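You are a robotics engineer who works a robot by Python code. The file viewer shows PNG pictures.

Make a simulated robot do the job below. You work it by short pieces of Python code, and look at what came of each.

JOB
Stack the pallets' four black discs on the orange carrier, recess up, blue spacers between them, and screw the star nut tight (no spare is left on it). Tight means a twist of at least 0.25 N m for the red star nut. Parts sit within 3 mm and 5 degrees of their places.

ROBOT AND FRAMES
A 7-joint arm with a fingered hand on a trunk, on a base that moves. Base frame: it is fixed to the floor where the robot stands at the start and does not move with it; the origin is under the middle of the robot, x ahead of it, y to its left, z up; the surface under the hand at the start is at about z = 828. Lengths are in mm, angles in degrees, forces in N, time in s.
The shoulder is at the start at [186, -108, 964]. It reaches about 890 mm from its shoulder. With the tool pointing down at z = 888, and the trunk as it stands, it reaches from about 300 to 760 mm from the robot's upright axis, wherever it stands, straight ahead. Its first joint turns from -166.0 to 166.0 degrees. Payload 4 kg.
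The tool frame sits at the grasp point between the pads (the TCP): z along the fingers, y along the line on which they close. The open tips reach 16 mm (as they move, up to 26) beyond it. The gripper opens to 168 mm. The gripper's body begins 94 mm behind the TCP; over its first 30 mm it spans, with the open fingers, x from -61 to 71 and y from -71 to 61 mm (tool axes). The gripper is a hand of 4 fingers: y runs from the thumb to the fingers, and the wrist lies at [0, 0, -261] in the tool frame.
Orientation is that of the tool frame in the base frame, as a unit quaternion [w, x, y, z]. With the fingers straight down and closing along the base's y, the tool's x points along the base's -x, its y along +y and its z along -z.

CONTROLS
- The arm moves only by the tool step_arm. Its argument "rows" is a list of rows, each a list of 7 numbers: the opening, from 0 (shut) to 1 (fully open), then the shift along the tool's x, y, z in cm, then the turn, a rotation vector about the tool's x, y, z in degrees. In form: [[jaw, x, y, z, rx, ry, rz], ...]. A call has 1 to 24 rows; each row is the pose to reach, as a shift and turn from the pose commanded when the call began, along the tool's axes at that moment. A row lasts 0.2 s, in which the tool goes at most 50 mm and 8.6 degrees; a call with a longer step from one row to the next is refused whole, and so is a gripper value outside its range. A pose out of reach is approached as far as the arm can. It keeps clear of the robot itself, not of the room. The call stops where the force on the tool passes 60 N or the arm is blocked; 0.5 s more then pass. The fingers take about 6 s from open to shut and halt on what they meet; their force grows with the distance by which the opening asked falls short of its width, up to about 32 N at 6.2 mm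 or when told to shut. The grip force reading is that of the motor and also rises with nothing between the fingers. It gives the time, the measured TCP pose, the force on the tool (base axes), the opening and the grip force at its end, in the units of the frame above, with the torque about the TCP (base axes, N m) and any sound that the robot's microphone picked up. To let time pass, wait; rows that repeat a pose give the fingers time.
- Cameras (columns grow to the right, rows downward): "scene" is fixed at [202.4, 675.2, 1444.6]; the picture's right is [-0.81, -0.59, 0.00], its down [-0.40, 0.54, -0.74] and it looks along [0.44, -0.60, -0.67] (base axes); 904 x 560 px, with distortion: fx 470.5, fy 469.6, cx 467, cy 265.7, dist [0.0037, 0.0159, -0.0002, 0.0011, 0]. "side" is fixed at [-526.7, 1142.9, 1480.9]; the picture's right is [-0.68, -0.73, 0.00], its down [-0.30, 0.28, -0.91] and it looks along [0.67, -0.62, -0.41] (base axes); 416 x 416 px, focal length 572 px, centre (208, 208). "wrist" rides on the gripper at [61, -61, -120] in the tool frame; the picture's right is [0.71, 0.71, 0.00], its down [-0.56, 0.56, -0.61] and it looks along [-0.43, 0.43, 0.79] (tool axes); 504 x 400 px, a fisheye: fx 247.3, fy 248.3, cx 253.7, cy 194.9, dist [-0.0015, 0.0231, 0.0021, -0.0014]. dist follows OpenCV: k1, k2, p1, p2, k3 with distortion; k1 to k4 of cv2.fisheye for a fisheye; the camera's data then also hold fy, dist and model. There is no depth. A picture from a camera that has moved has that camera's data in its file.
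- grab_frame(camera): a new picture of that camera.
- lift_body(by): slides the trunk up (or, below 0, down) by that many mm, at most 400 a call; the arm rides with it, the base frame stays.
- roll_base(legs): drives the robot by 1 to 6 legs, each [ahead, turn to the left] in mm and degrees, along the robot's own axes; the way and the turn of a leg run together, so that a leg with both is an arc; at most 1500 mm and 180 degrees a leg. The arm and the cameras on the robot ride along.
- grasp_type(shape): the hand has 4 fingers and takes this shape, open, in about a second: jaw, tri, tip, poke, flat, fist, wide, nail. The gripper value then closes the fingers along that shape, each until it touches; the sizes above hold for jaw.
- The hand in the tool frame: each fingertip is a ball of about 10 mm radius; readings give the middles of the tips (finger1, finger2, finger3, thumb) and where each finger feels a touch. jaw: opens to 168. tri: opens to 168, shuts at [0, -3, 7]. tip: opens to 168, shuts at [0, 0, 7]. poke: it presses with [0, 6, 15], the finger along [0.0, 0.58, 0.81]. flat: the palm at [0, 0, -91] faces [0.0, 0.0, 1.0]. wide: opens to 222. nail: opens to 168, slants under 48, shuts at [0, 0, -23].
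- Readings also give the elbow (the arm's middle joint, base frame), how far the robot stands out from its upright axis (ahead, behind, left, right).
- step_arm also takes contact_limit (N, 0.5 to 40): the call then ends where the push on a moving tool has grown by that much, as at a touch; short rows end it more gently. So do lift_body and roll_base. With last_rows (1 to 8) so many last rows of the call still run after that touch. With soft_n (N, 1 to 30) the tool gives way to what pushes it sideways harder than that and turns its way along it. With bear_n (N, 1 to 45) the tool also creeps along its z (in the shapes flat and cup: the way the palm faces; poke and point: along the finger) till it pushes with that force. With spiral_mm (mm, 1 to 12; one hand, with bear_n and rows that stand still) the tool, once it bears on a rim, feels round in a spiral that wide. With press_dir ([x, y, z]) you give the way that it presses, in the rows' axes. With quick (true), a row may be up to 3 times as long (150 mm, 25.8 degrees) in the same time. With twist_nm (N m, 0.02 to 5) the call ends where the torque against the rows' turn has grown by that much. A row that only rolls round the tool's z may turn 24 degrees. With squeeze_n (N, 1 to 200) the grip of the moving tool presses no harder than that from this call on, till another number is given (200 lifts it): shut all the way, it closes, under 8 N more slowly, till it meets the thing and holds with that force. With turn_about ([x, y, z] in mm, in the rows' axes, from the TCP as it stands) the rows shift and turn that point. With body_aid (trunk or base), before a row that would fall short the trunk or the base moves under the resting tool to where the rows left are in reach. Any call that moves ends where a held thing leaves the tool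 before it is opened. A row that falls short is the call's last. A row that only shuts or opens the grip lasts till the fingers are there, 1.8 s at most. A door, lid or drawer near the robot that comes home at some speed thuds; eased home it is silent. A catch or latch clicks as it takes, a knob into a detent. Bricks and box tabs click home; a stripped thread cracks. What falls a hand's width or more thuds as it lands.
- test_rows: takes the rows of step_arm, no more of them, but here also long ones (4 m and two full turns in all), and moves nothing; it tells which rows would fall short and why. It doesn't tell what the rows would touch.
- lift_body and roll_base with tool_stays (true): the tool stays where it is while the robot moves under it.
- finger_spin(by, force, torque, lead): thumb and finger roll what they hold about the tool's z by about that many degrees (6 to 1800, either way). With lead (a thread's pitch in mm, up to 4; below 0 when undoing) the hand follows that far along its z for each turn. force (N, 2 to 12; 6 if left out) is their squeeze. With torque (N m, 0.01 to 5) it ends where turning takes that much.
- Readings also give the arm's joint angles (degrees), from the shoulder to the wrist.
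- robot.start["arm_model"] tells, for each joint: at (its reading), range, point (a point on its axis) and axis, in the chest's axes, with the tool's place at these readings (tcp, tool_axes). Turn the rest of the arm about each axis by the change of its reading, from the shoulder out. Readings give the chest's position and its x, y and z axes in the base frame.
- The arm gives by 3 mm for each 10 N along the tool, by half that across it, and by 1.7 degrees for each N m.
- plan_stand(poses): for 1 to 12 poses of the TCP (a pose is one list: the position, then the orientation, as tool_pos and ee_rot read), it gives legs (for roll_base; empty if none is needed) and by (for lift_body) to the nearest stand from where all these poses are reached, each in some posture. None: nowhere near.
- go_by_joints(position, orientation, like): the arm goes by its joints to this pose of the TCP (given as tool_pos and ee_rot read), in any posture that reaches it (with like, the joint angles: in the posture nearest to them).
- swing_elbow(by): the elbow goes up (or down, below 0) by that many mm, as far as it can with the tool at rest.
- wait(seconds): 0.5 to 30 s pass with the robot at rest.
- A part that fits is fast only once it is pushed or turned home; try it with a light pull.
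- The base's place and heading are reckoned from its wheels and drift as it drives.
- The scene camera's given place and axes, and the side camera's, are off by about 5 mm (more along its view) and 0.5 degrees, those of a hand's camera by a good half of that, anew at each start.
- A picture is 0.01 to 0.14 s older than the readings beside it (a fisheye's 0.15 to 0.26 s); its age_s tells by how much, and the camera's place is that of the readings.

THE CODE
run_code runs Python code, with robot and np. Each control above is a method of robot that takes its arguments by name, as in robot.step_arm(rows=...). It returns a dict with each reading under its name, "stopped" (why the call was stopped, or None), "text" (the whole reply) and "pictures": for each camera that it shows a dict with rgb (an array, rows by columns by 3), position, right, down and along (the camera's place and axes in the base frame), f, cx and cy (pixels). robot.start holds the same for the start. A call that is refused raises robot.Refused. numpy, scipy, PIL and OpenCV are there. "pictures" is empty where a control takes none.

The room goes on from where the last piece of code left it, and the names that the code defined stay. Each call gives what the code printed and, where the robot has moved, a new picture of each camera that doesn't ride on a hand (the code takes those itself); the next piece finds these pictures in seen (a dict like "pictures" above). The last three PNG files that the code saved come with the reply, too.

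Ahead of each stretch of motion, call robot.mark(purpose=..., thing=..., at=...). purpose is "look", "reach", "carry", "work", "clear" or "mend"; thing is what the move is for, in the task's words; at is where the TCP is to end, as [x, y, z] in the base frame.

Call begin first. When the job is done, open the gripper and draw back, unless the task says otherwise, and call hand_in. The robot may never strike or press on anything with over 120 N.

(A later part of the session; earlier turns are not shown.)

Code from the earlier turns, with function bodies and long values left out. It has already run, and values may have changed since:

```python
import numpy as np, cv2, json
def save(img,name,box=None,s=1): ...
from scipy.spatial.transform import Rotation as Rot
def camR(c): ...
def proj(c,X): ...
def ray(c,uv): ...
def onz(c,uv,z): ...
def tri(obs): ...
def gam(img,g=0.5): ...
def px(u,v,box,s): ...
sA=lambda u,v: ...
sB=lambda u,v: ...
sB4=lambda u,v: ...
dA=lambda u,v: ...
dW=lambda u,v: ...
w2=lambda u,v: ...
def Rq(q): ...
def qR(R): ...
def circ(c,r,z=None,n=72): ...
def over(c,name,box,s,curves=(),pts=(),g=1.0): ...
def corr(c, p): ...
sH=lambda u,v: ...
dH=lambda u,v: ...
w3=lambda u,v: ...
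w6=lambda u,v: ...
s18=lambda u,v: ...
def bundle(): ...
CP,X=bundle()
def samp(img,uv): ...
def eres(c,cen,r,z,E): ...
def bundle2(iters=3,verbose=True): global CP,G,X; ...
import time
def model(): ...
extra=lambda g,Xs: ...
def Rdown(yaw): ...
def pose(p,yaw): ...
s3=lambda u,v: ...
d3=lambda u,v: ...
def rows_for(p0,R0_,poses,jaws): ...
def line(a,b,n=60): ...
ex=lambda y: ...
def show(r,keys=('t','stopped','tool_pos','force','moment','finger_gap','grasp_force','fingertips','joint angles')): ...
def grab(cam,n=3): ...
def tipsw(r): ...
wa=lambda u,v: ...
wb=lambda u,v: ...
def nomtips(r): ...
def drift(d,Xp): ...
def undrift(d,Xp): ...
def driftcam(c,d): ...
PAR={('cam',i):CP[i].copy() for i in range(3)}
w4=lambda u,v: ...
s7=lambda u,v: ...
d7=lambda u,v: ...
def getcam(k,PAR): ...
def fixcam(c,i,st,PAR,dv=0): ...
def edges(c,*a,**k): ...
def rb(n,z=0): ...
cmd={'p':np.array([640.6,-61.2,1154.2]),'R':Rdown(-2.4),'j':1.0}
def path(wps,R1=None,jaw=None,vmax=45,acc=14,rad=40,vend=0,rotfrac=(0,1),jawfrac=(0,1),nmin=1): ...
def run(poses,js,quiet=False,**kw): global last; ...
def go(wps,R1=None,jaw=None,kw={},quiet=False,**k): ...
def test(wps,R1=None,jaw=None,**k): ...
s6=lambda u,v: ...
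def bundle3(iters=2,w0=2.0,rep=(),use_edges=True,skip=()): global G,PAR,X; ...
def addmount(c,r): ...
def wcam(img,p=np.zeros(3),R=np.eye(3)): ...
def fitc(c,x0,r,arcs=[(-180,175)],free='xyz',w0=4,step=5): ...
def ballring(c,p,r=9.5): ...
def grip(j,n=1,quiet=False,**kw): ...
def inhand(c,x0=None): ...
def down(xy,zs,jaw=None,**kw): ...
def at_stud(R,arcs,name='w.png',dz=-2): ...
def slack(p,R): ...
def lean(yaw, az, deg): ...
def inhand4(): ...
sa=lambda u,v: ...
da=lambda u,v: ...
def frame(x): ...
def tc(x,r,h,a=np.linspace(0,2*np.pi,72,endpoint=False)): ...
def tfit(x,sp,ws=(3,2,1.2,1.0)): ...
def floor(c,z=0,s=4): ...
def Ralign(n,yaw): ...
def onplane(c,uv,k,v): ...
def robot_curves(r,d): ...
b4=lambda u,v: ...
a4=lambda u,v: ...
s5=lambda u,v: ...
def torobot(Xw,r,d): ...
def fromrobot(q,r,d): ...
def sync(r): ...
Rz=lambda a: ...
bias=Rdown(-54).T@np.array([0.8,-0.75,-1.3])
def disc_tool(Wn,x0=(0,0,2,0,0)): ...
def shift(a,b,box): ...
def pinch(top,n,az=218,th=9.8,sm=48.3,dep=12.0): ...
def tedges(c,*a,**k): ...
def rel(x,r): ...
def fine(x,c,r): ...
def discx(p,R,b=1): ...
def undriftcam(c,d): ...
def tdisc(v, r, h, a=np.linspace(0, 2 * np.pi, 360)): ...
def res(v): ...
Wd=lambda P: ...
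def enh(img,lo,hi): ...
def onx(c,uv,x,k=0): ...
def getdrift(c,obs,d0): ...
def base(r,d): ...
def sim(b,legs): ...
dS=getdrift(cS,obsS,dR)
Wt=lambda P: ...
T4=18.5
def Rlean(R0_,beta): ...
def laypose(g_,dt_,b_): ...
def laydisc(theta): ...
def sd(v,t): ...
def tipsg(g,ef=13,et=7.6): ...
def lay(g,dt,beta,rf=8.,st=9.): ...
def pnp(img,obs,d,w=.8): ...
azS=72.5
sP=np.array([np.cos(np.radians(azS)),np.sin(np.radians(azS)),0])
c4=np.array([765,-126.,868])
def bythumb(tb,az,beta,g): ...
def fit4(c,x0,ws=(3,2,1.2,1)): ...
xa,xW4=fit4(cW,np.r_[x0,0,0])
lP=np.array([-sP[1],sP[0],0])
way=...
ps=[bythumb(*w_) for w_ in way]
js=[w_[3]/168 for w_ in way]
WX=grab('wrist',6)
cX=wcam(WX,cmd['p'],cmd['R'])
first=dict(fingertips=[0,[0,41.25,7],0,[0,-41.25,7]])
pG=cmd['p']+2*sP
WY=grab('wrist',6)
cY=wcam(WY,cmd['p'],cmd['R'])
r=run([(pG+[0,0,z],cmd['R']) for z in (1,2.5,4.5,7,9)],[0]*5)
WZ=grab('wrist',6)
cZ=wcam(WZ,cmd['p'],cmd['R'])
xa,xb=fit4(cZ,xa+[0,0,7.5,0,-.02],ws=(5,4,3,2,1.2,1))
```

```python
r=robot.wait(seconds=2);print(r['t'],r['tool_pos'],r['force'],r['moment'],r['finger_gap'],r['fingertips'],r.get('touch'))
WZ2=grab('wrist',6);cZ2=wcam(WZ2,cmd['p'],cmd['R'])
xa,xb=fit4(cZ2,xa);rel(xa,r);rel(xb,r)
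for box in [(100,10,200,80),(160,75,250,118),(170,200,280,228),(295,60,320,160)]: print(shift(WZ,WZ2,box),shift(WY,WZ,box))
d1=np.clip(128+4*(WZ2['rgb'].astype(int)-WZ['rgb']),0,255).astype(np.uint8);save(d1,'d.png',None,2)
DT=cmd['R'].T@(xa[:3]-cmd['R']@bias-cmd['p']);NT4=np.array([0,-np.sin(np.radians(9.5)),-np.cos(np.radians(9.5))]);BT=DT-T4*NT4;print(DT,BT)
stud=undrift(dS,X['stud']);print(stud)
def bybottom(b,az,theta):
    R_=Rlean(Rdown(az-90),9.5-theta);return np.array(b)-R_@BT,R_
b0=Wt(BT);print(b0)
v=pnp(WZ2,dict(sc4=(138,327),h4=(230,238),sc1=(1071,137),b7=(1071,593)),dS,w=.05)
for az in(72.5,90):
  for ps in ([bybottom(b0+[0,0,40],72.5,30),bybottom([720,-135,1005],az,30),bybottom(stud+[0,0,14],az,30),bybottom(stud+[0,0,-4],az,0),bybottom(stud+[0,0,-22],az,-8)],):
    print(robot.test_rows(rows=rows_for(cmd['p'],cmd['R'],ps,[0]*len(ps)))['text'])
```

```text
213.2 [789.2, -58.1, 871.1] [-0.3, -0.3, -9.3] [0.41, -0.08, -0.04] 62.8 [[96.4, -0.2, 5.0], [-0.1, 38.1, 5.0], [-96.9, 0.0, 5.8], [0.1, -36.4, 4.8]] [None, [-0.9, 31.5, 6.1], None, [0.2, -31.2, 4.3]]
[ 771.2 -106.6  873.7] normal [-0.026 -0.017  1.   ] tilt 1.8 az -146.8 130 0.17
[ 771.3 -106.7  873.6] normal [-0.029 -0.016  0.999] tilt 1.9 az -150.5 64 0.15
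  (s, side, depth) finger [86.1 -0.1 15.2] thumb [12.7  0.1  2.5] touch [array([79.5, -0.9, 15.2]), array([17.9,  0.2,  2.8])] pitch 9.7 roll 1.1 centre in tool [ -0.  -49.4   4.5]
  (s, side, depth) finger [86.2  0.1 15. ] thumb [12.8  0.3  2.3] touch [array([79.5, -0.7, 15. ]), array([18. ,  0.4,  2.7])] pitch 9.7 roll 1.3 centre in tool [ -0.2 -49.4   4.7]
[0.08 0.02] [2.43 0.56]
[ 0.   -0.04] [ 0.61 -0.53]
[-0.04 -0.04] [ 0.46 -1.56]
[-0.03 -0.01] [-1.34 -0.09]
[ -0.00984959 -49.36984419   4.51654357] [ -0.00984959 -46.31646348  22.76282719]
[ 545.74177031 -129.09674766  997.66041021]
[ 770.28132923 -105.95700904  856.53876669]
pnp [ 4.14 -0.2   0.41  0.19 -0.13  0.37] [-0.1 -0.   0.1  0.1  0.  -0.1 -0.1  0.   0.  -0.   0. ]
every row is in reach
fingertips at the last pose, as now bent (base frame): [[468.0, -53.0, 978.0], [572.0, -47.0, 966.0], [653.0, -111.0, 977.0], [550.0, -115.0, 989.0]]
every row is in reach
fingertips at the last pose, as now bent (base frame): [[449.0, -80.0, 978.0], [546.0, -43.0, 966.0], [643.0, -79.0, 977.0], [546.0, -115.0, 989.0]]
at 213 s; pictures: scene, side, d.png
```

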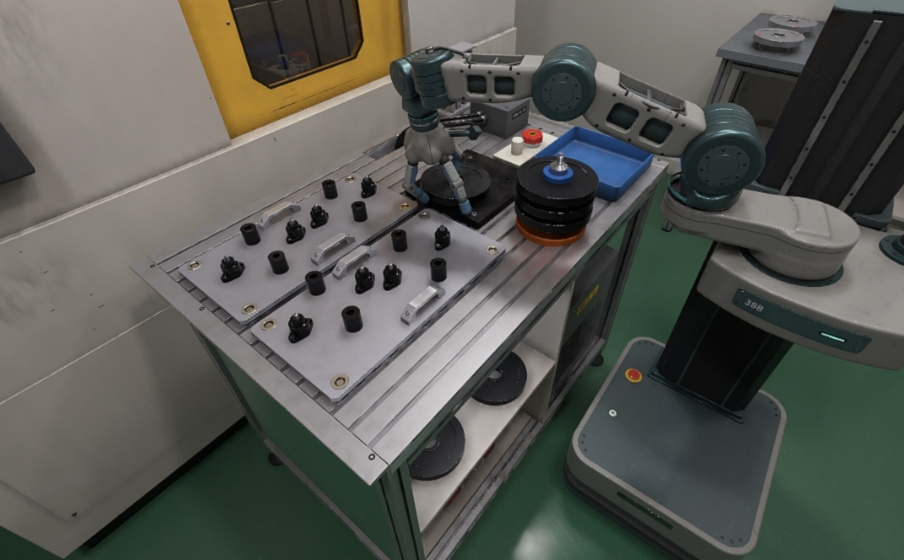

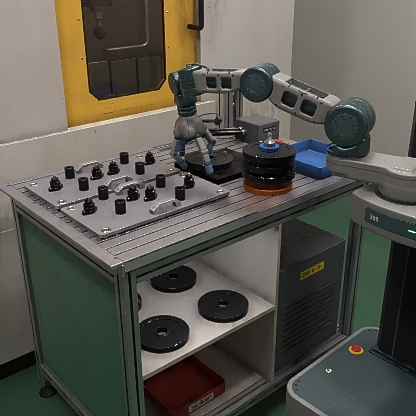

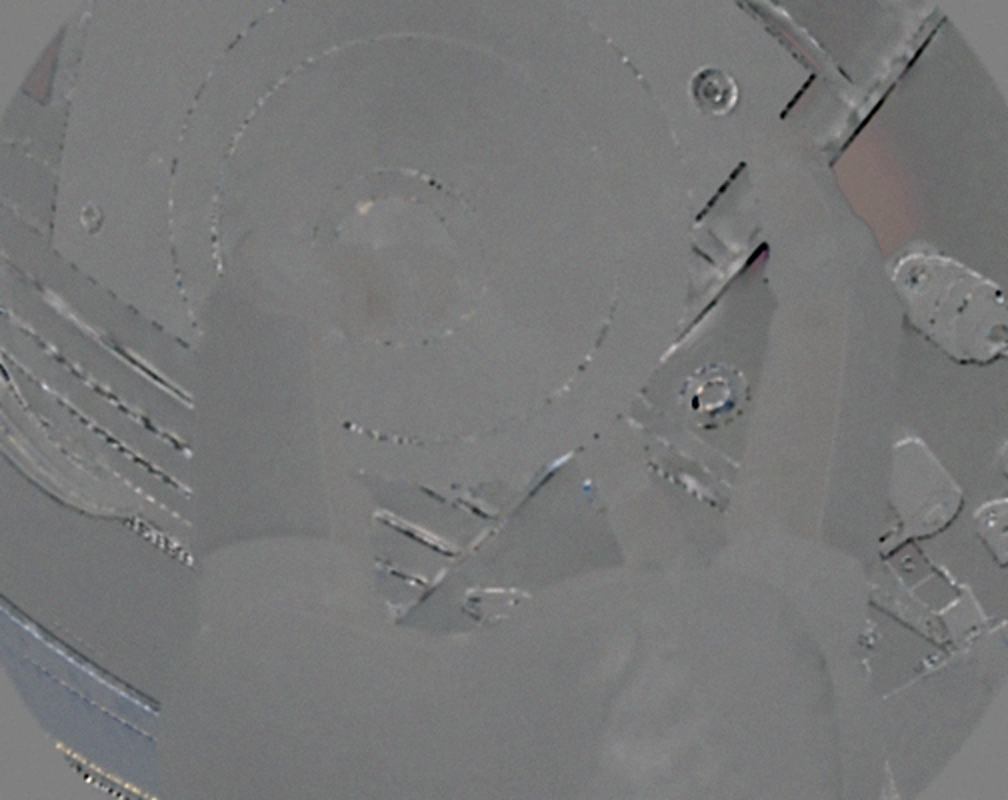

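```python
th0=1.2
def svec(az,th): return np.array([np.cos(np.radians(az))*np.cos(np.radians(th)),np.sin(np.radians(az))*np.cos(np.radians(th)),np.sin(np.radians(th))])
Ef=b0-80*svec(azS,th0)
n_=12;ease=lambda t:(1-np.cos(np.pi*t))/2
ps=[]
for i in range(1,n_+1):
    e=ease(i/n_);th=th0+(30-th0)*e
    ps.append(bybottom(Ef+np.array([-25,-3,5])*e+80*svec(azS,th),azS,th))
robot.mark(purpose="carry",thing="black disc 4",at=[float(v) for v in ps[-1][0]])
r=run(ps,[0]*n_)
time.sleep(.6)
def chk(r,name='w.png',pts=()):
    W_=grab('wrist',5);c_=wcam(W_,cmd['p'],cmd['R'])
    xa,xb=fit4(c_,discx(cmd['p'],cmd['R']),ws=(3,2,1.2,1));rel(xa,r);rel(xb,r)
    over(c_,name,(0,0,504,400),3,[tc(xa,80,0),tc(xa,17.9,0),tc(xa,60.4,0)],pts,g=.6)
    return W_,c_,xa
Wa,ca,xa=chk(r)
```

```text
t: 216.7
tool_pos: [752.7, -86.8, 936.9]
ee_rot: [0.023, 0.15, 0.973, 0.175]
force: [-0.7, 0.2, -10.0]
moment: [0.33, -0.15, -0.02]
finger_gap: 62.0
grasp_force: 32.2
fingertips: [[96.4, -0.2, 5.0], [-0.1, 37.1, 4.9], [-96.9, 0.0, 5.8], [0.1, -36.4, 4.8]]
touch: [-, [0.0, 31.7, 5.2], -, [0.9, -32.0, 4.8]]
joint angles: [122.1, -40.6, 42.7, 68.4, -34.8, 55.8, -35.4]
elbow: [463.6, -241.1, 1247.2]
joints allow a turn about the tool's z of: [220.0, -60.0]
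chest position: [122.3, -228.2, 1078.0]
   cmd [752.7 -85.4 937.4] err [-0.  -1.4 -0.5] [-0.03  0.48  0.05] F [-0.7, 0.2, -10.0]
[ 740.7 -127.6  913.8] normal [-0.169 -0.479  0.861] tilt 30.5 az -109.4 121 0.19
[ 740.7 -128.1  914.3] normal [-0.161 -0.479  0.863] tilt 30.4 az -108.6 59 0.17
  (s, side, depth) finger [85.4  0.1 14.6] thumb [13.   0.3  1.7] touch [array([80. ,  0.2, 13.9]), array([17.4,  1.1,  2.4])] pitch 10.0 roll 1.0 centre in tool [ -0.2 -49.5   5.4]
  (s, side, depth) finger [85.6  0.2 15. ] thumb [13.2  0.4  2.3] touch [array([80.3,  0.3, 14.4]), array([17.6,  1.2,  3. ])] pitch 9.9 roll 0.6 centre in tool [ -0.3 -49.8   4.8]
at 217 s; pictures: scene, side, w.png
```

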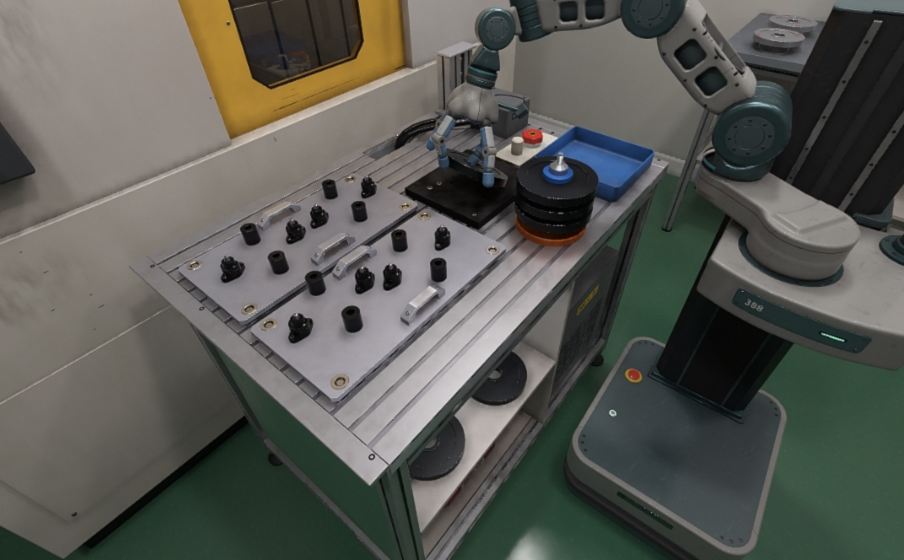

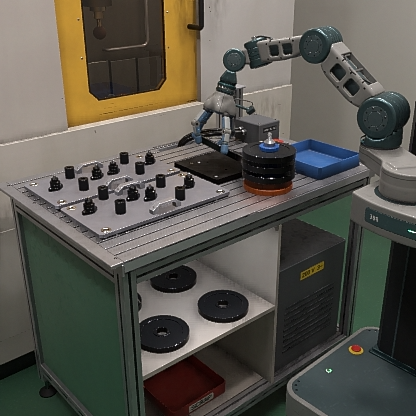

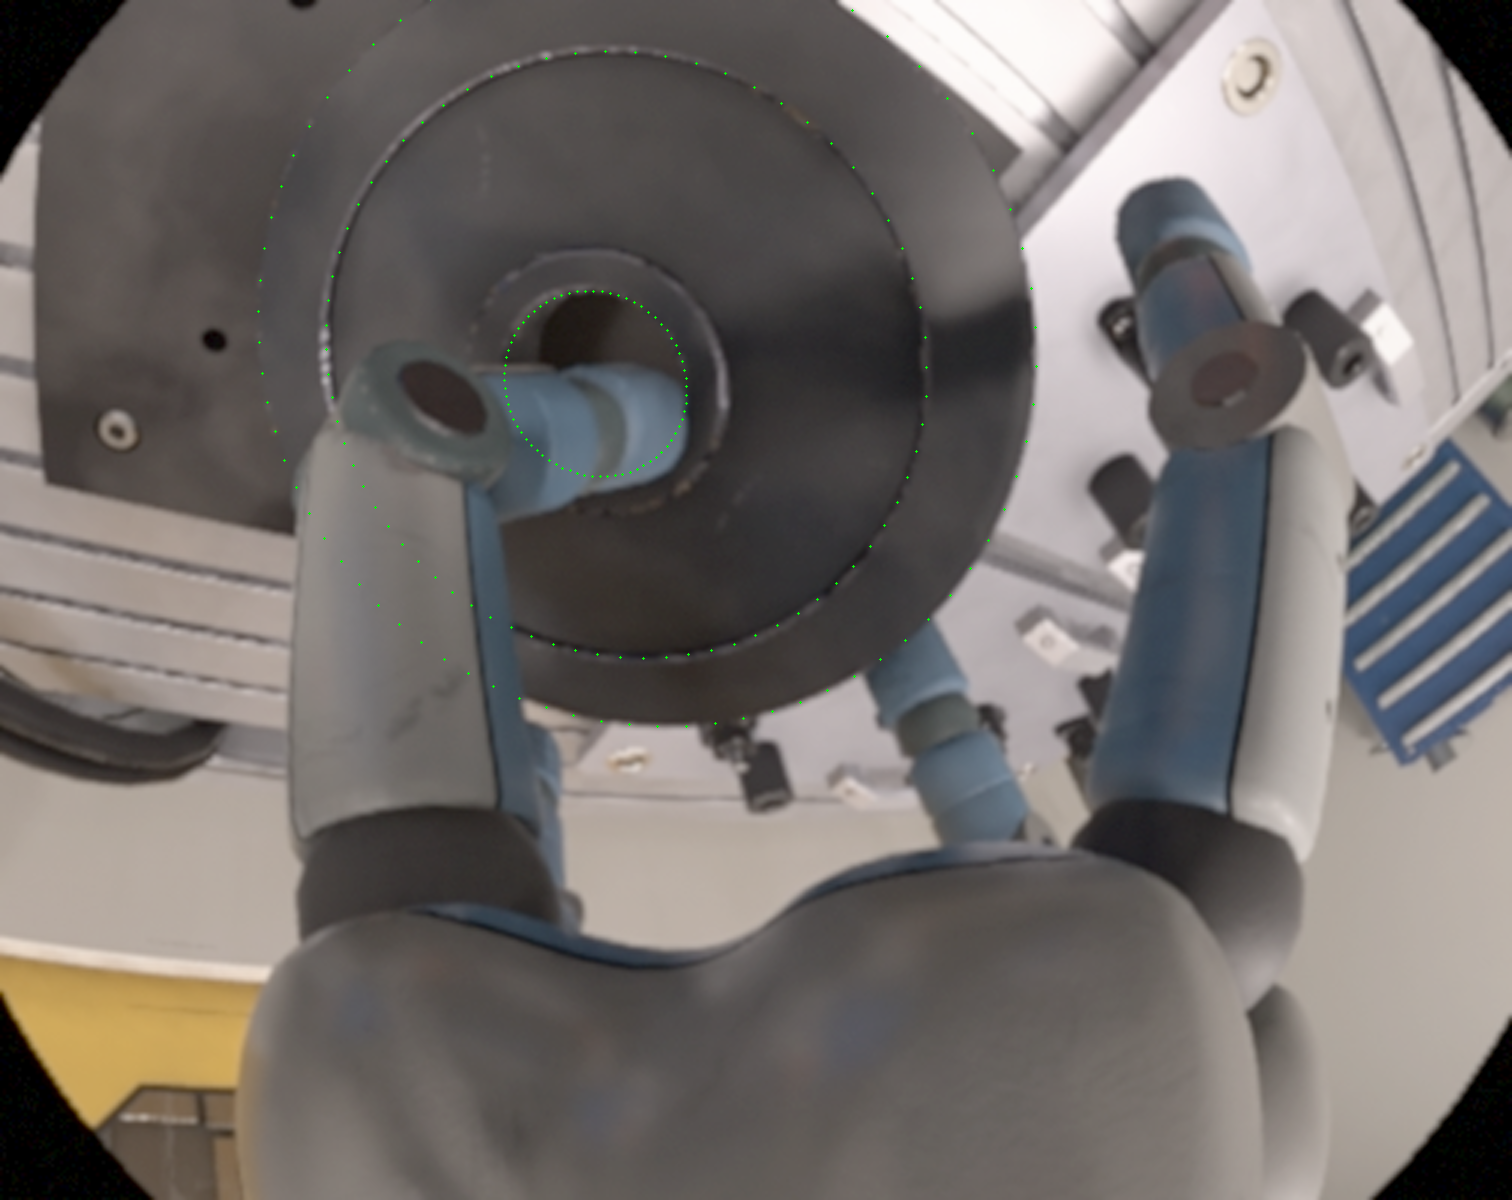

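```python
def setdisc(xa):
    global DT,NT4,BT,PITCH
    DT=cmd['R'].T@(xa[:3]-cmd['R']@bias-cmd['p']);PITCH=np.degrees(np.arcsin(-cmd['R'][:,1]@frame(xa)[2]))
    NT4=np.array([0,-np.sin(np.radians(PITCH)),-np.cos(np.radians(PITCH))]);BT=DT-T4*NT4
def bybottom(b,az,theta):
    R_=Rlean(Rdown(az-90),PITCH-theta);return np.array(b)-R_@BT,R_
setdisc(xa);b0=Wt(BT);th0=PITCH+20.5;print(b0,th0)
n_=8
ps=[bybottom(b0+np.array([-25,-8,55])*ease(i/n_),azS,th0+(36-th0)*ease(i/n_)) for i in range(1,n_+1)]
robot.mark(purpose="carry",thing="black disc 4",at=[float(v) for v in ps[-1][0]])
r=run(ps,[0]*n_)
time.sleep(.6)
Wb,cb,xa=chk(r)
for box in [(100,10,200,80),(160,75,250,118),(170,200,280,228),(295,60,320,160)]: print(shift(Wa,Wb,box))
d1=np.clip(128+4*(Wb['rgb'].astype(int)-Wa['rgb']),0,255).astype(np.uint8);save(d1,'d.png',None,2)
```

```text
[ 742.33435302 -118.9121543   899.03229252] 30.534109670198227
t: 218.6
tool_pos: [727.8, -96.5, 994.4]
ee_rot: [0.032, 0.145, 0.964, 0.22]
force: [0.3, -0.4, -9.1]
moment: [0.35, -0.09, 0.01]
finger_gap: 62.0
grasp_force: 31.6
fingertips: [[96.4, -0.2, 5.0], [-0.1, 37.1, 4.9], [-96.9, 0.0, 5.8], [0.1, -36.4, 4.8]]
touch: [-, [-0.6, 30.9, 5.9], -, [-0.6, -32.2, 3.6]]
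joint angles: [125.1, -39.3, 34.0, 73.6, -45.7, 54.8, -29.6]
elbow: [434.4, -263.9, 1274.4]
joints allow a turn about the tool's z of: [210.0, -40.0]
chest position: [122.5, -228.1, 1078.0]
   cmd [726.6 -97.  995.6] err [ 1.2  0.5 -1.2] [-0.22  0.2   0.42] F [0.3, -0.4, -9.1]
[ 715.4 -137.1  967.9] normal [-0.186 -0.561  0.807] tilt 36.2 az -108.3 119 0.18
[ 715.5 -137.7  968.3] normal [-0.177 -0.562  0.808] tilt 36.1 az -107.4 58 0.15
  (s, side, depth) finger [85.5  0.2 14.9] thumb [13.2  0.4  1.7] touch [array([79.2, -0.3, 14.8]), array([17.5, -0.3,  1.3])] pitch 10.3 roll 0.5 centre in tool [ -0.3 -49.7   5.4]
  (s, side, depth) finger [85.7  0.5 15.5] thumb [13.4  0.7  2.4] touch [array([79.5, -0. , 15.4]), array([17.8, -0. ,  2. ])] pitch 10.1 roll -0.0 centre in tool [ -0.6 -50.    4.8]
[-0.15 -0.06]
[2.12 0.16]
[-0.33 -0.07]
[ -4.52 -11.8 ]
at 219 s; pictures: scene, side, w.png, d.png
```

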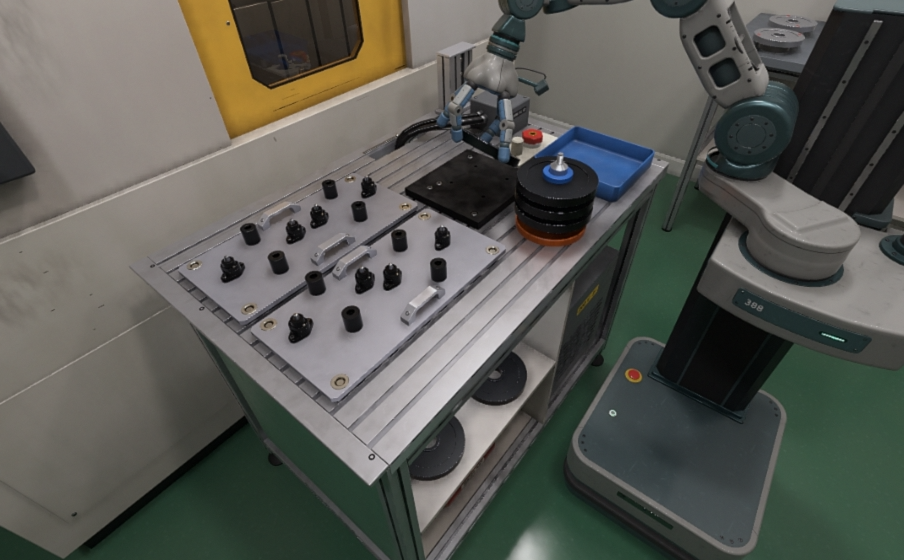

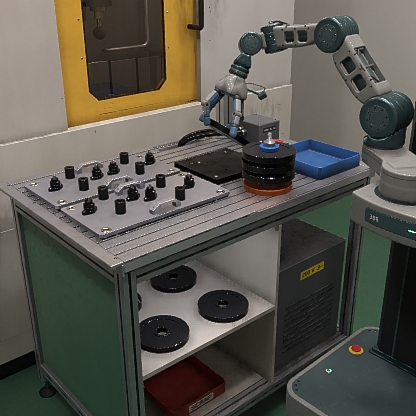

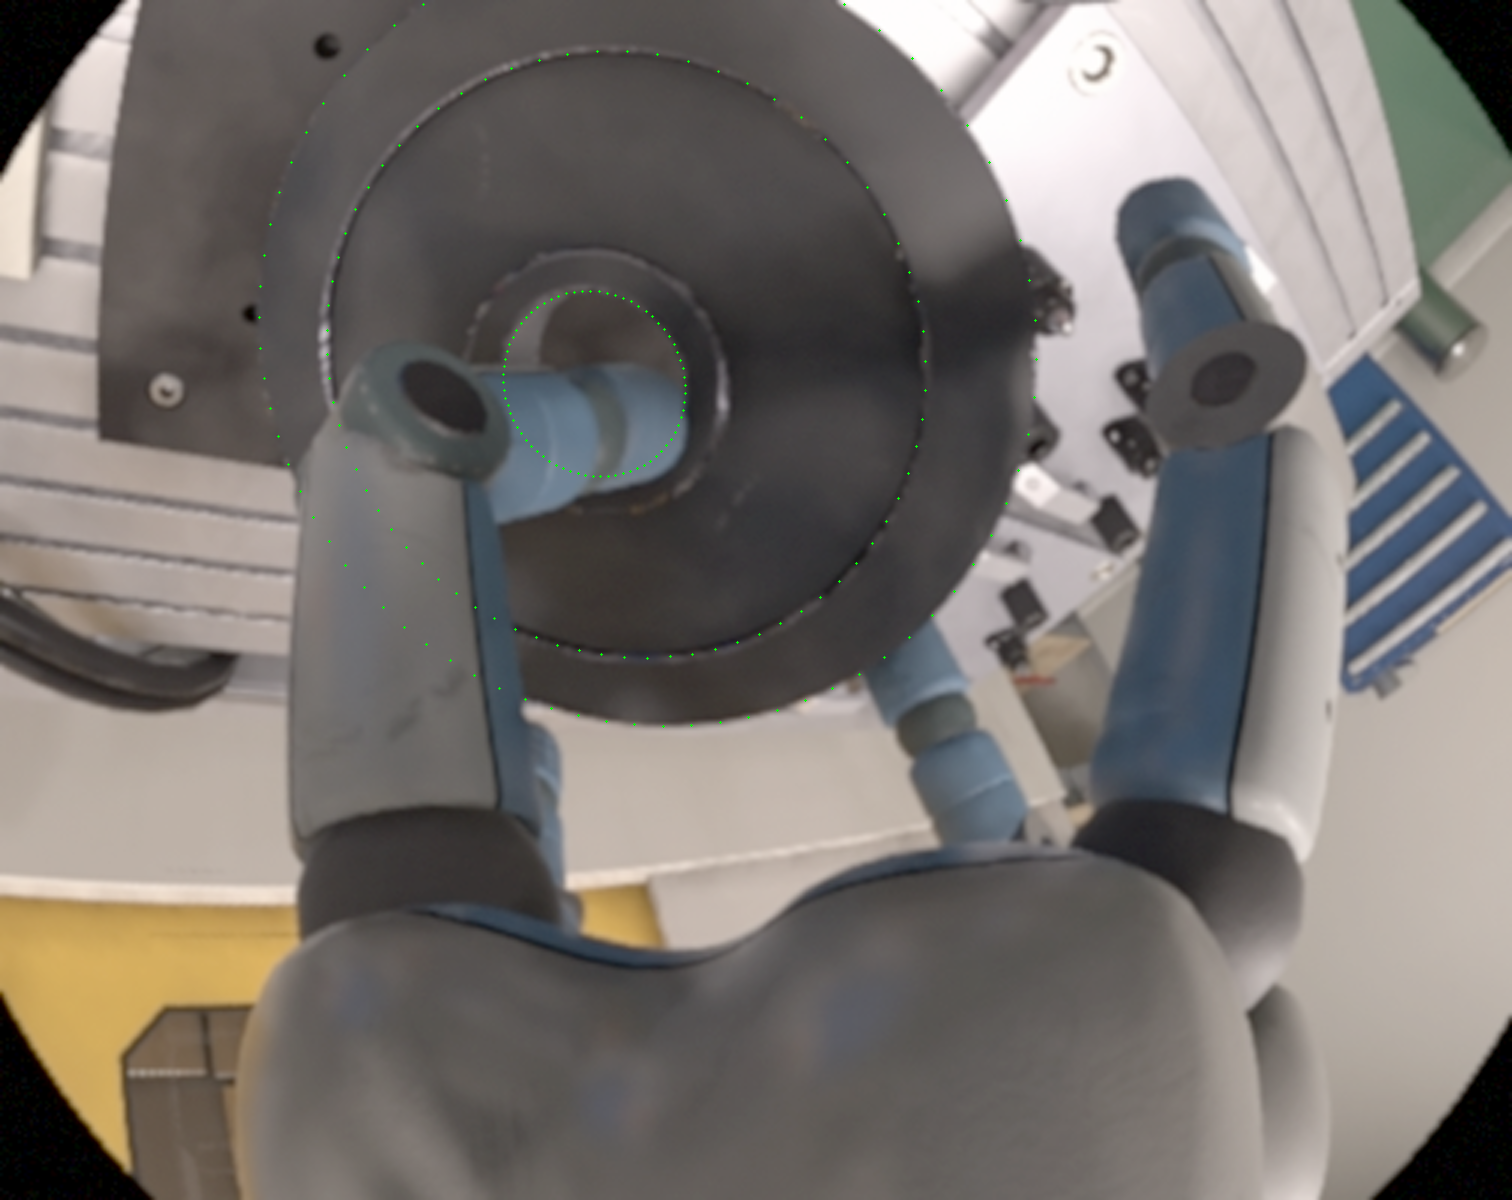

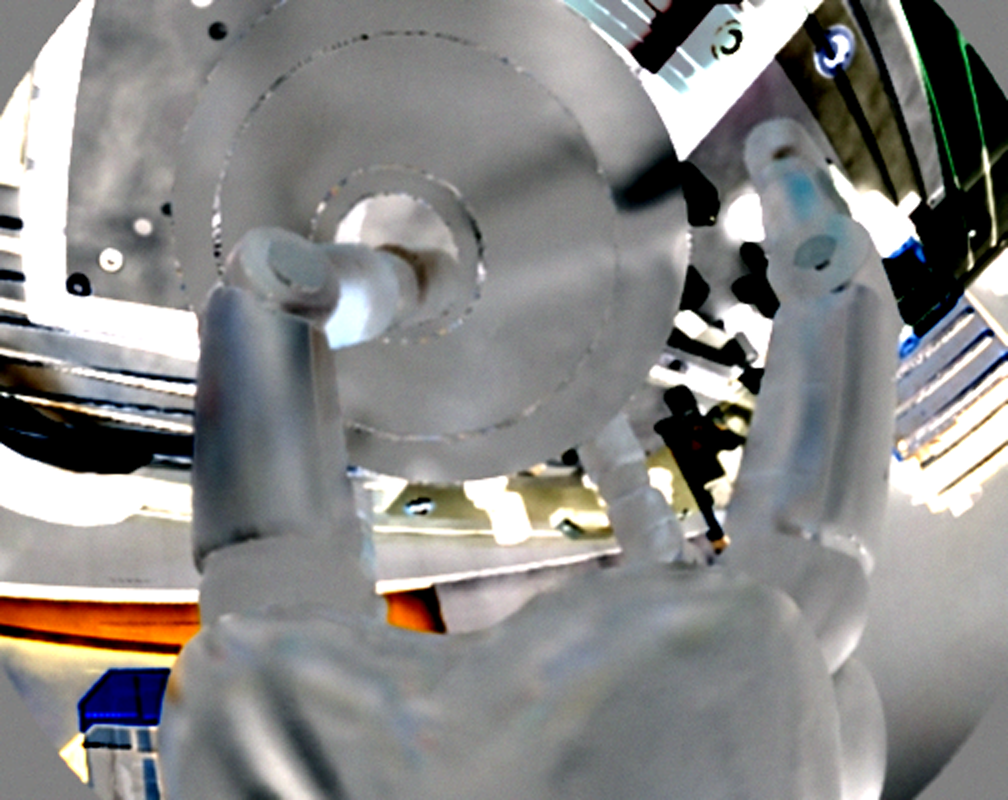

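```python
setdisc(xa);b0=Wt(BT);th0=PITCH+26.0
def dstack(P):
    P=np.atleast_2d(P);rr=np.linalg.norm(P[:,:2]-stud[:2],axis=1);d=np.full(len(P),1e9)
    for R_,z_ in((80,948.5),(28.5,960),(17,970.5),(13.2,974.5),(9.5,978.5),(6,997.7)):
        a,b=rr-R_,P[:,2]-z_;d=np.minimum(d,np.where((a>0)&(b>0),np.hypot(a,b),np.maximum(a,b)))
    return d
def clear(p_,R_):
    x=discx(p_,R_,0);P=np.vstack([tc(x,r_,T4) for r_ in np.linspace(17.5,80,26)]+[tc(x,17.5,h) for h in(0,4,8,12,16)])
    tp=np.array([[96.4,0,5],[0,37.1,4.9],[-97,0,5.8]]+[[0,-38-t*.49,5-t*.87] for t in(0,5,10,15,20)])@R_.T+p_
    d=dstack(tp)-10.5
    return round(dstack(P).min(),1),round(d[:3].min(),1),round(d[3:].min(),1)
Bend=np.r_[(stud+1*sP)[:2],1010.5]
ctrl=np.array([b0,[705,-160,1022],Bend-105*lP+[0,0,3],Bend])
tt=np.linspace(0,1,200)[:,None];C_=(1-tt)**3*ctrl[0]+3*tt*(1-tt)**2*ctrl[1]+3*tt**2*(1-tt)*ctrl[2]+tt**3*ctrl[3]
L_=np.r_[0,np.cumsum(np.linalg.norm(np.diff(C_,axis=0),axis=1))];n_=20;print(L_[-1])
ps=[bybottom([np.interp(ease(i/n_)*L_[-1],L_,C_[:,k]) for k in range(3)],azS,th0+(33-th0)*ease(i/n_)) for i in range(1,n_+1)]
cl=[clear(*q_) for q_ in ps];print(np.array(cl).T)
t_=robot.test_rows(rows=rows_for(cmd['p'],cmd['R'],ps,[0]*n_))['text'];print(t_)
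if t_.startswith('every row') and np.min(cl)>6:
    robot.mark(purpose="carry",thing="black disc 4",at=[float(v) for v in ps[-1][0]])
    r=run(ps,[0]*n_)
    time.sleep(.6)
    Wc,cc_,xa=chk(r,pts=[stud])
    Sc=grab('scene',6);cSc=undriftcam(fixcam(Sc,0,None,PAR),dS);x_=discx(cmd['p'],cmd['R'],0)
    over(cSc,'s.png',(490,100,630,230),9,[tc(x_,80,0),tc(x_,80,T4),tc(x_,17.5,T4)],[stud],g=.5)
```

```text
208.09821192144585
[[13.1 12.3 11.  10.7 12.6 16.3 20.3 22.4 23.2 19.7  7.7  7.   7.1  7.5  7.4  7.3  7.1  7.8  8.3  8.3]
 [42.  44.  47.6 52.8 59.6 67.5 69.4 62.6 56.5 52.6 51.8 54.4 59.9 67.1 74.9 82.  80.3 79.6 79.4 79.4]
 [84.  84.6 85.4 86.3 87.2 87.5 86.5 83.6 79.6 76.1 74.1 63.9 50.9 39.9 31.4 26.  23.4 22.9 22.8 22.7]]
every row is in reach
fingertips at the last pose, as now bent (base frame): [[464.0, -65.0, 1045.0], [567.0, -61.0, 1059.0], [650.0, -123.0, 1044.0], [547.0, -126.0, 1031.0]]
t: 222.9
tool_pos: [556.5, -94.7, 1050.1]
ee_rot: [0.028, 0.149, 0.969, 0.196]
force: [-1.6, 0.0, -9.2]
moment: [0.39, -0.06, -0.07]
finger_gap: 62.0
grasp_force: 32.2
fingertips: [[96.4, -0.2, 5.0], [-0.1, 37.1, 4.9], [-96.9, 0.0, 5.8], [0.1, -36.4, 4.8]]
touch: [-, [-0.3, 32.5, 5.6], -, [0.3, -31.8, 3.9]]
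joint angles: [128.2, -48.8, -3.8, 112.6, -38.2, 55.2, -30.1]
elbow: [267.7, -275.4, 1341.1]
joints allow a turn about the tool's z of: [210.0, -20.0]
chest position: [122.0, -228.2, 1078.5]
   cmd [ 555.8  -96.  1050.2] err [ 0.7  1.3 -0.1] [0.17 0.2  0.06] F [-1.6, 0.0, -9.2]
[ 544.3 -136.9 1024.6] normal [-0.177 -0.509  0.842] tilt 32.6 az -109.2 132 0.26
[ 544.3 -137.1 1024.6] normal [-0.178 -0.513  0.84 ] tilt 32.9 az -109.1 65 0.17
  (s, side, depth) finger [85.3  0.1 13.9] thumb [12.9  0.3  1.1] touch [array([80.6, -0.1, 13.8]), array([17.6,  0.5,  1. ])] pitch 9.9 roll 0.9 centre in tool [ -0.2 -49.3   5.9]
  (s, side, depth) finger [85.4  0.2 14.4] thumb [13.   0.4  1.3] touch [array([80.7,  0. , 14.3]), array([17.7,  0.6,  1.2])] pitch 10.1 roll 0.9 centre in tool [ -0.3 -49.5   5.8]
at 223 s; pictures: scene, side, w.png, s.png
```

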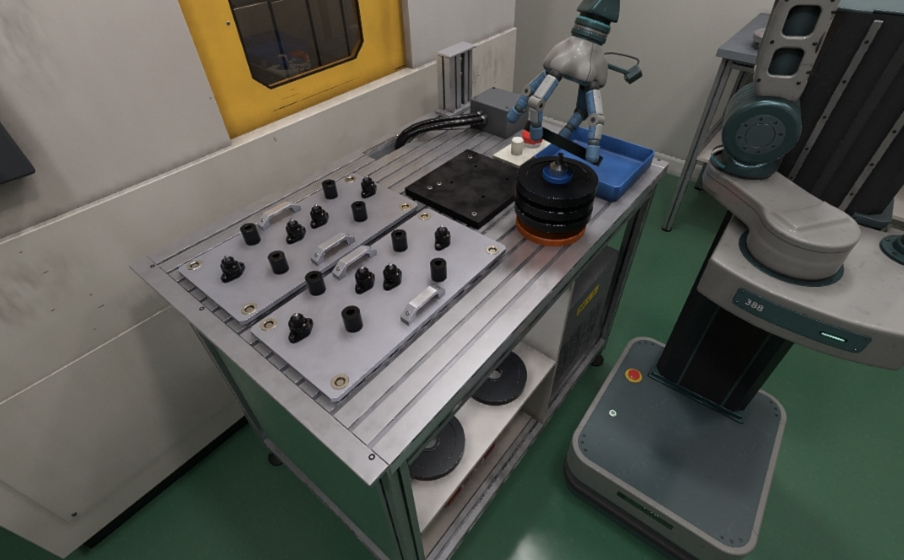

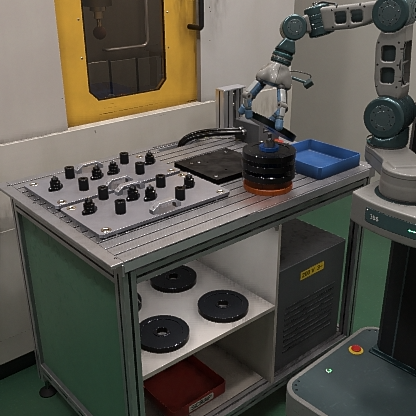

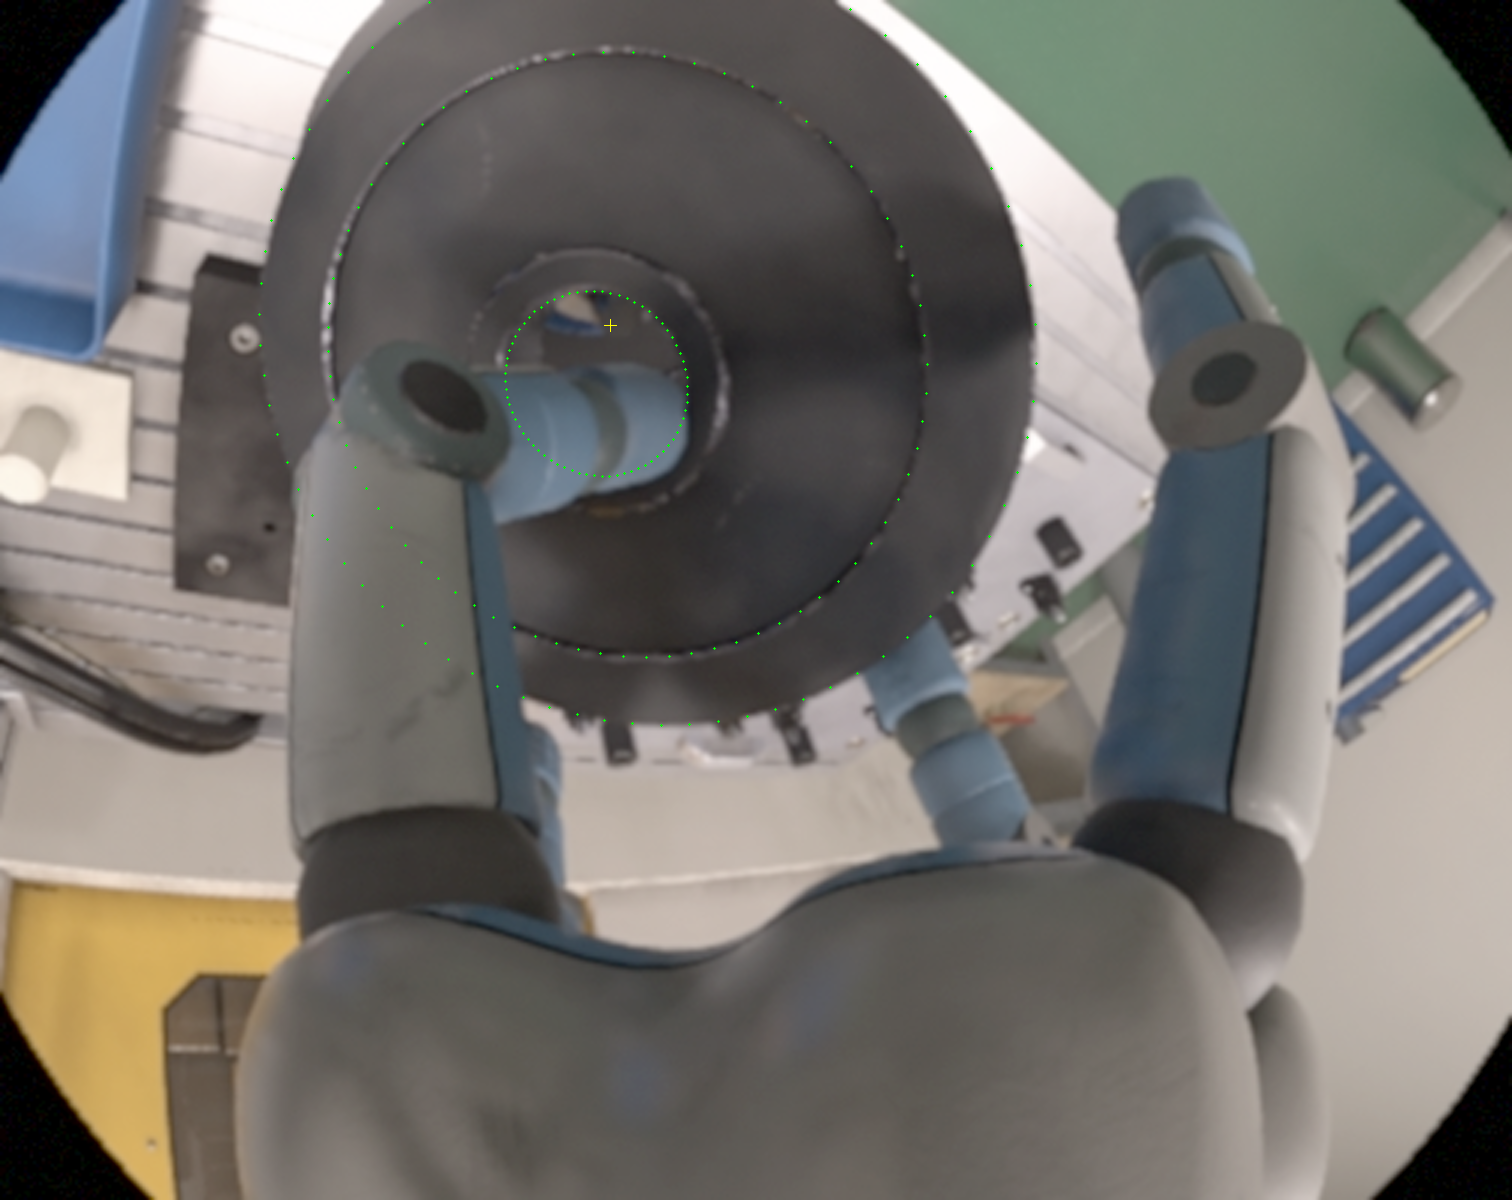

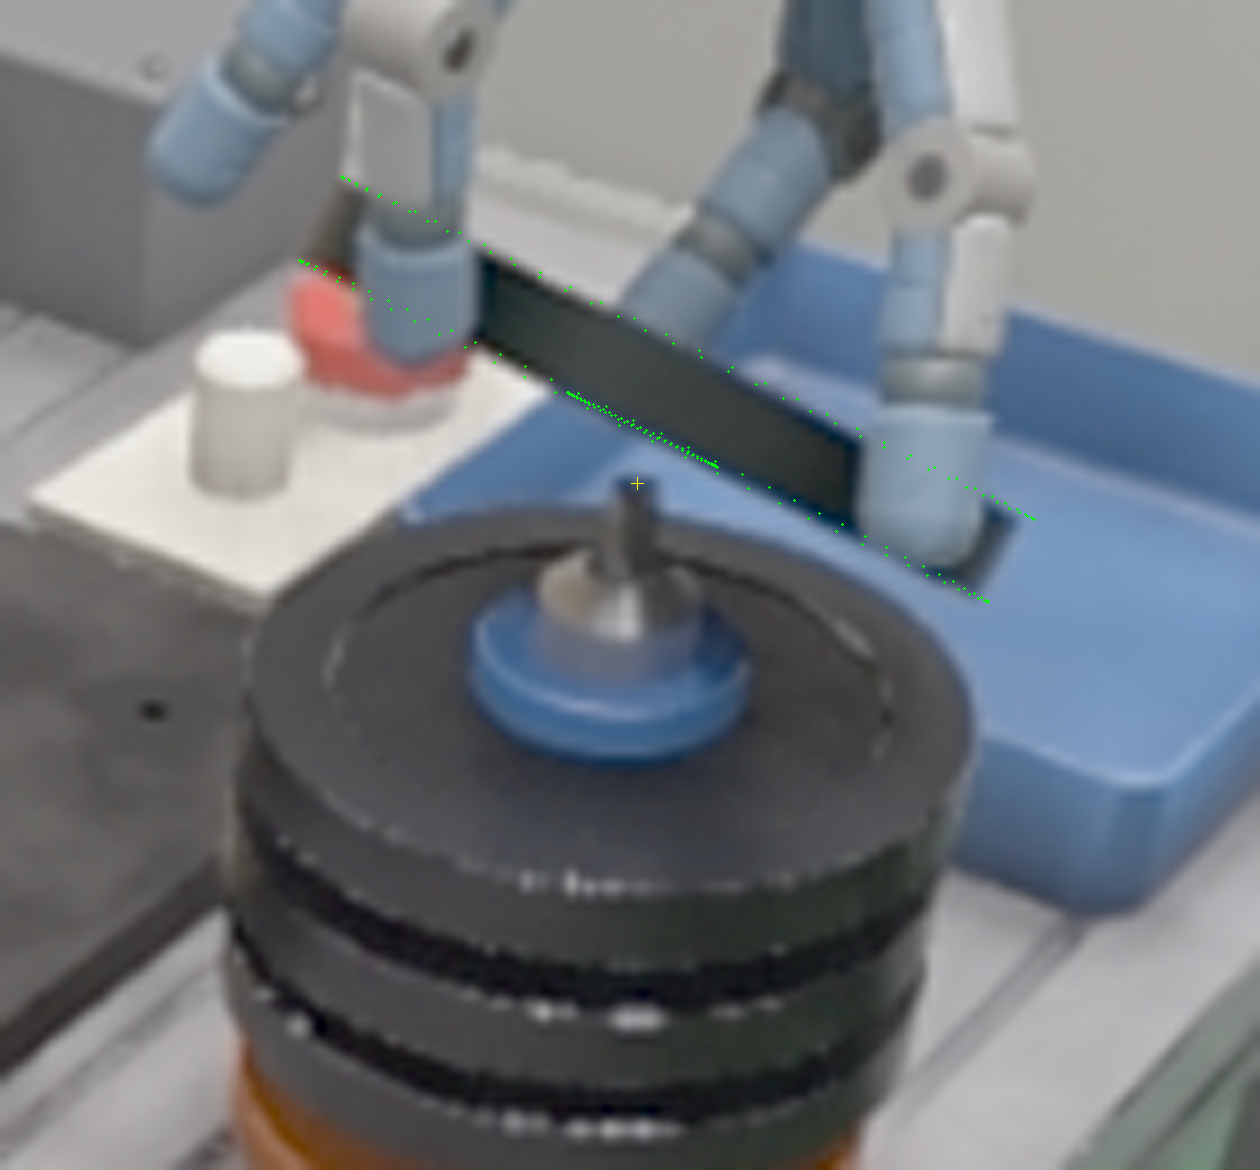

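```python
Wc=grab('wrist',12)
v=pnp(Wc,dict(sc2=(244,338),sc4=(217,565),h4=(270,527),peg=(22,479),b3=(1146,498),b4=(1010,620),b6=(855,741)),dS,w=.3)
pc=cmd['p']+v[:3];Rc=Rot.from_rotvec(v[3:],degrees=True).as_matrix()@cmd['R']
cc_=wcam(Wc,pc,Rc);cc_['rgb']=enh(Wc['rgb'],10,80)
box=(160,85,240,135)
over(cc_,'w.png',box,16,[circ(stud,5.5,n=24),circ(stud,17,970.5),circ(stud,28,960)],[stud])
save(cc_['rgb'],'w2.png',box,16)
```

```text
pnp [1.53 0.33 2.5  0.04 0.2  0.01] [ 0.1 -0.2 -0.1 -0.3  0.  -0.2 -0.   0.5  0.1  0.1 -0.6 -0.1  0.5  0.2  0.   0.1  0. ]
at 223 s; pictures: w.png, w2.png
```

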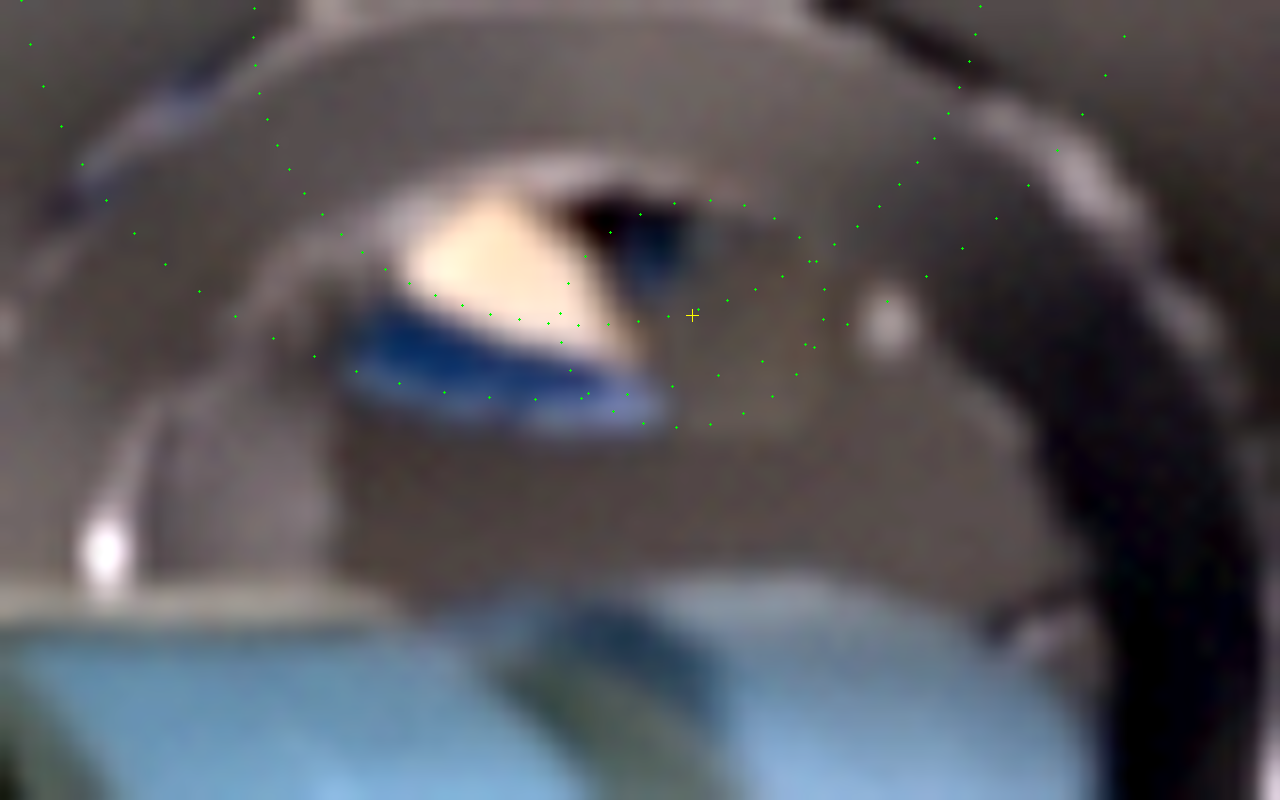

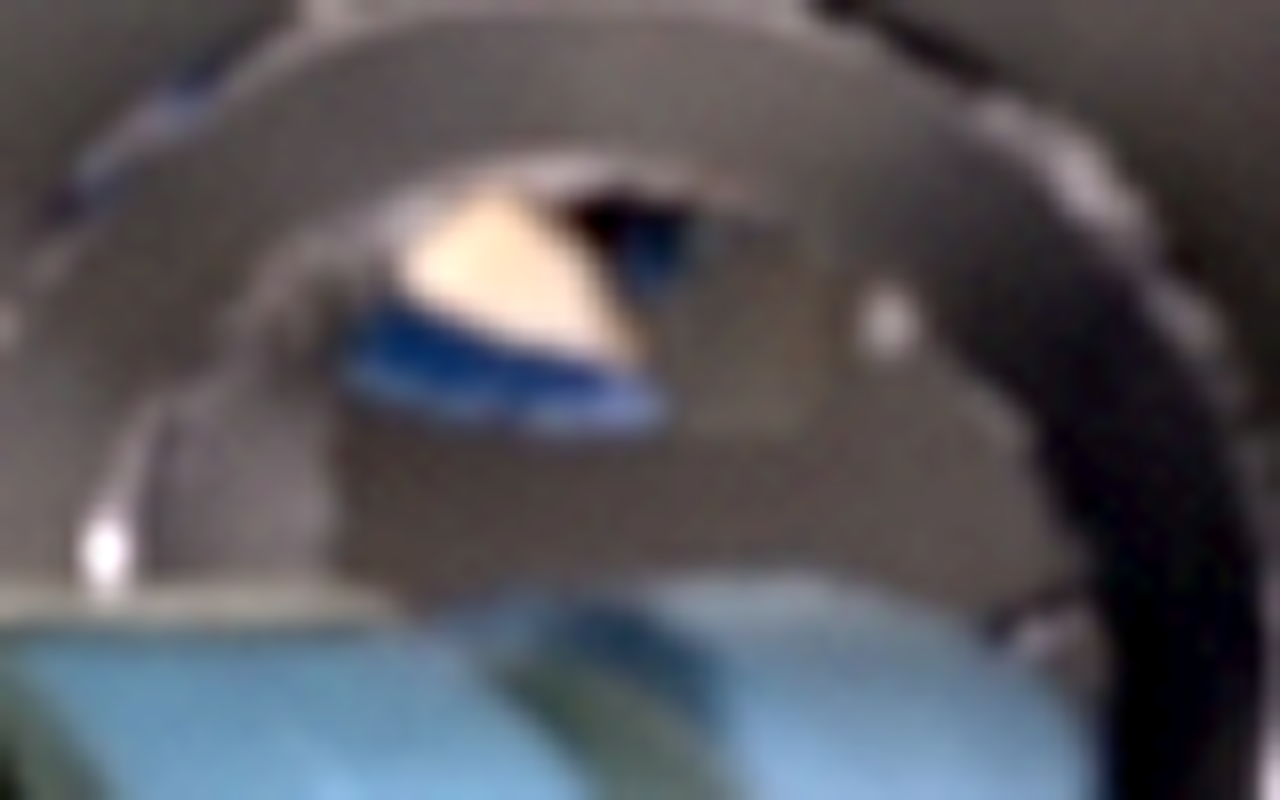

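```python
cc0=wcam(Wc,cmd['p'],cmd['R'])
for z_ in(997.7,996.5,995.2):
    q_=onz(cc0,px(725,335,box,16),z_)-cmd['R']@bias-stud;print(z_,q_.round(1),(q_@sP).round(1),(q_@lP).round(1))
setdisc(xa);b0=Wt(BT);print(b0,(b0-stud)@sP,(b0-stud)@lP,PITCH)
key=np.array([[33,1.3,1010],[33,1.5,1003],[31.5,2,996],[25,4,989.5],[15,6.5,986],[5,7.5,983],[0,6.8,981],[-6,4.8,978],[-10,3.3,975]])
u_=np.r_[0,np.cumsum(np.hypot(np.diff(key[:,0])*1.3,np.diff(key[:,2])))];n_=20
from scipy.interpolate import PchipInterpolator
fK=PchipInterpolator(u_,key);ps=[]
for i in range(1,n_+1):
    t=i/n_;th,x0_,z0_=fK(u_[-1]*(.6*ease(t)+.4*t));ps.append(bybottom(np.r_[(stud+x0_*sP)[:2],z0_],azS,th))
print(np.array([clear(*q_) for q_ in ps]).T)
print(robot.test_rows(rows=rows_for(cmd['p'],cmd['R'],ps,[0]*n_))['text'])
```

```text
997.7 [-3.4  0.   1.2] -1.0 3.3
996.5 [-2.8  0.5 -0. ] -0.4 2.8
995.2 [-2.1  1.  -1.3] 0.3 2.3
[ 546.04932122 -127.71842561 1010.15066813] 1.4070114485875225 0.12115292250714949 9.878654159057012
[[ 7.4  7.3  7.2  7.1  5.9  5.1  5.1  4.   3.4  3.2  3.   3.1  3.   2.9  2.8  2.9  3.3  3.7  3.8  3.3]
 [78.1 76.6 74.8 72.8 70.9 69.7 67.1 63.6 60.5 56.4 50.4 44.6 38.8 33.2 27.6 22.5 17.7 13.7 10.3  7.7]
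 [20.8 18.5 15.8 12.5  9.   6.   3.2  1.3  0.4  0.1  0.2  0.6  1.2  1.5  1.2  0.7  0.3  0.2 -0.1 -0.4]]
every row is in reach
fingertips at the last pose, as now bent (base frame): [[469.0, -49.0, 977.0], [572.0, -45.0, 964.0], [654.0, -107.0, 976.0], [551.0, -111.0, 989.0]]
at 223 s; pictures: scene, side
```

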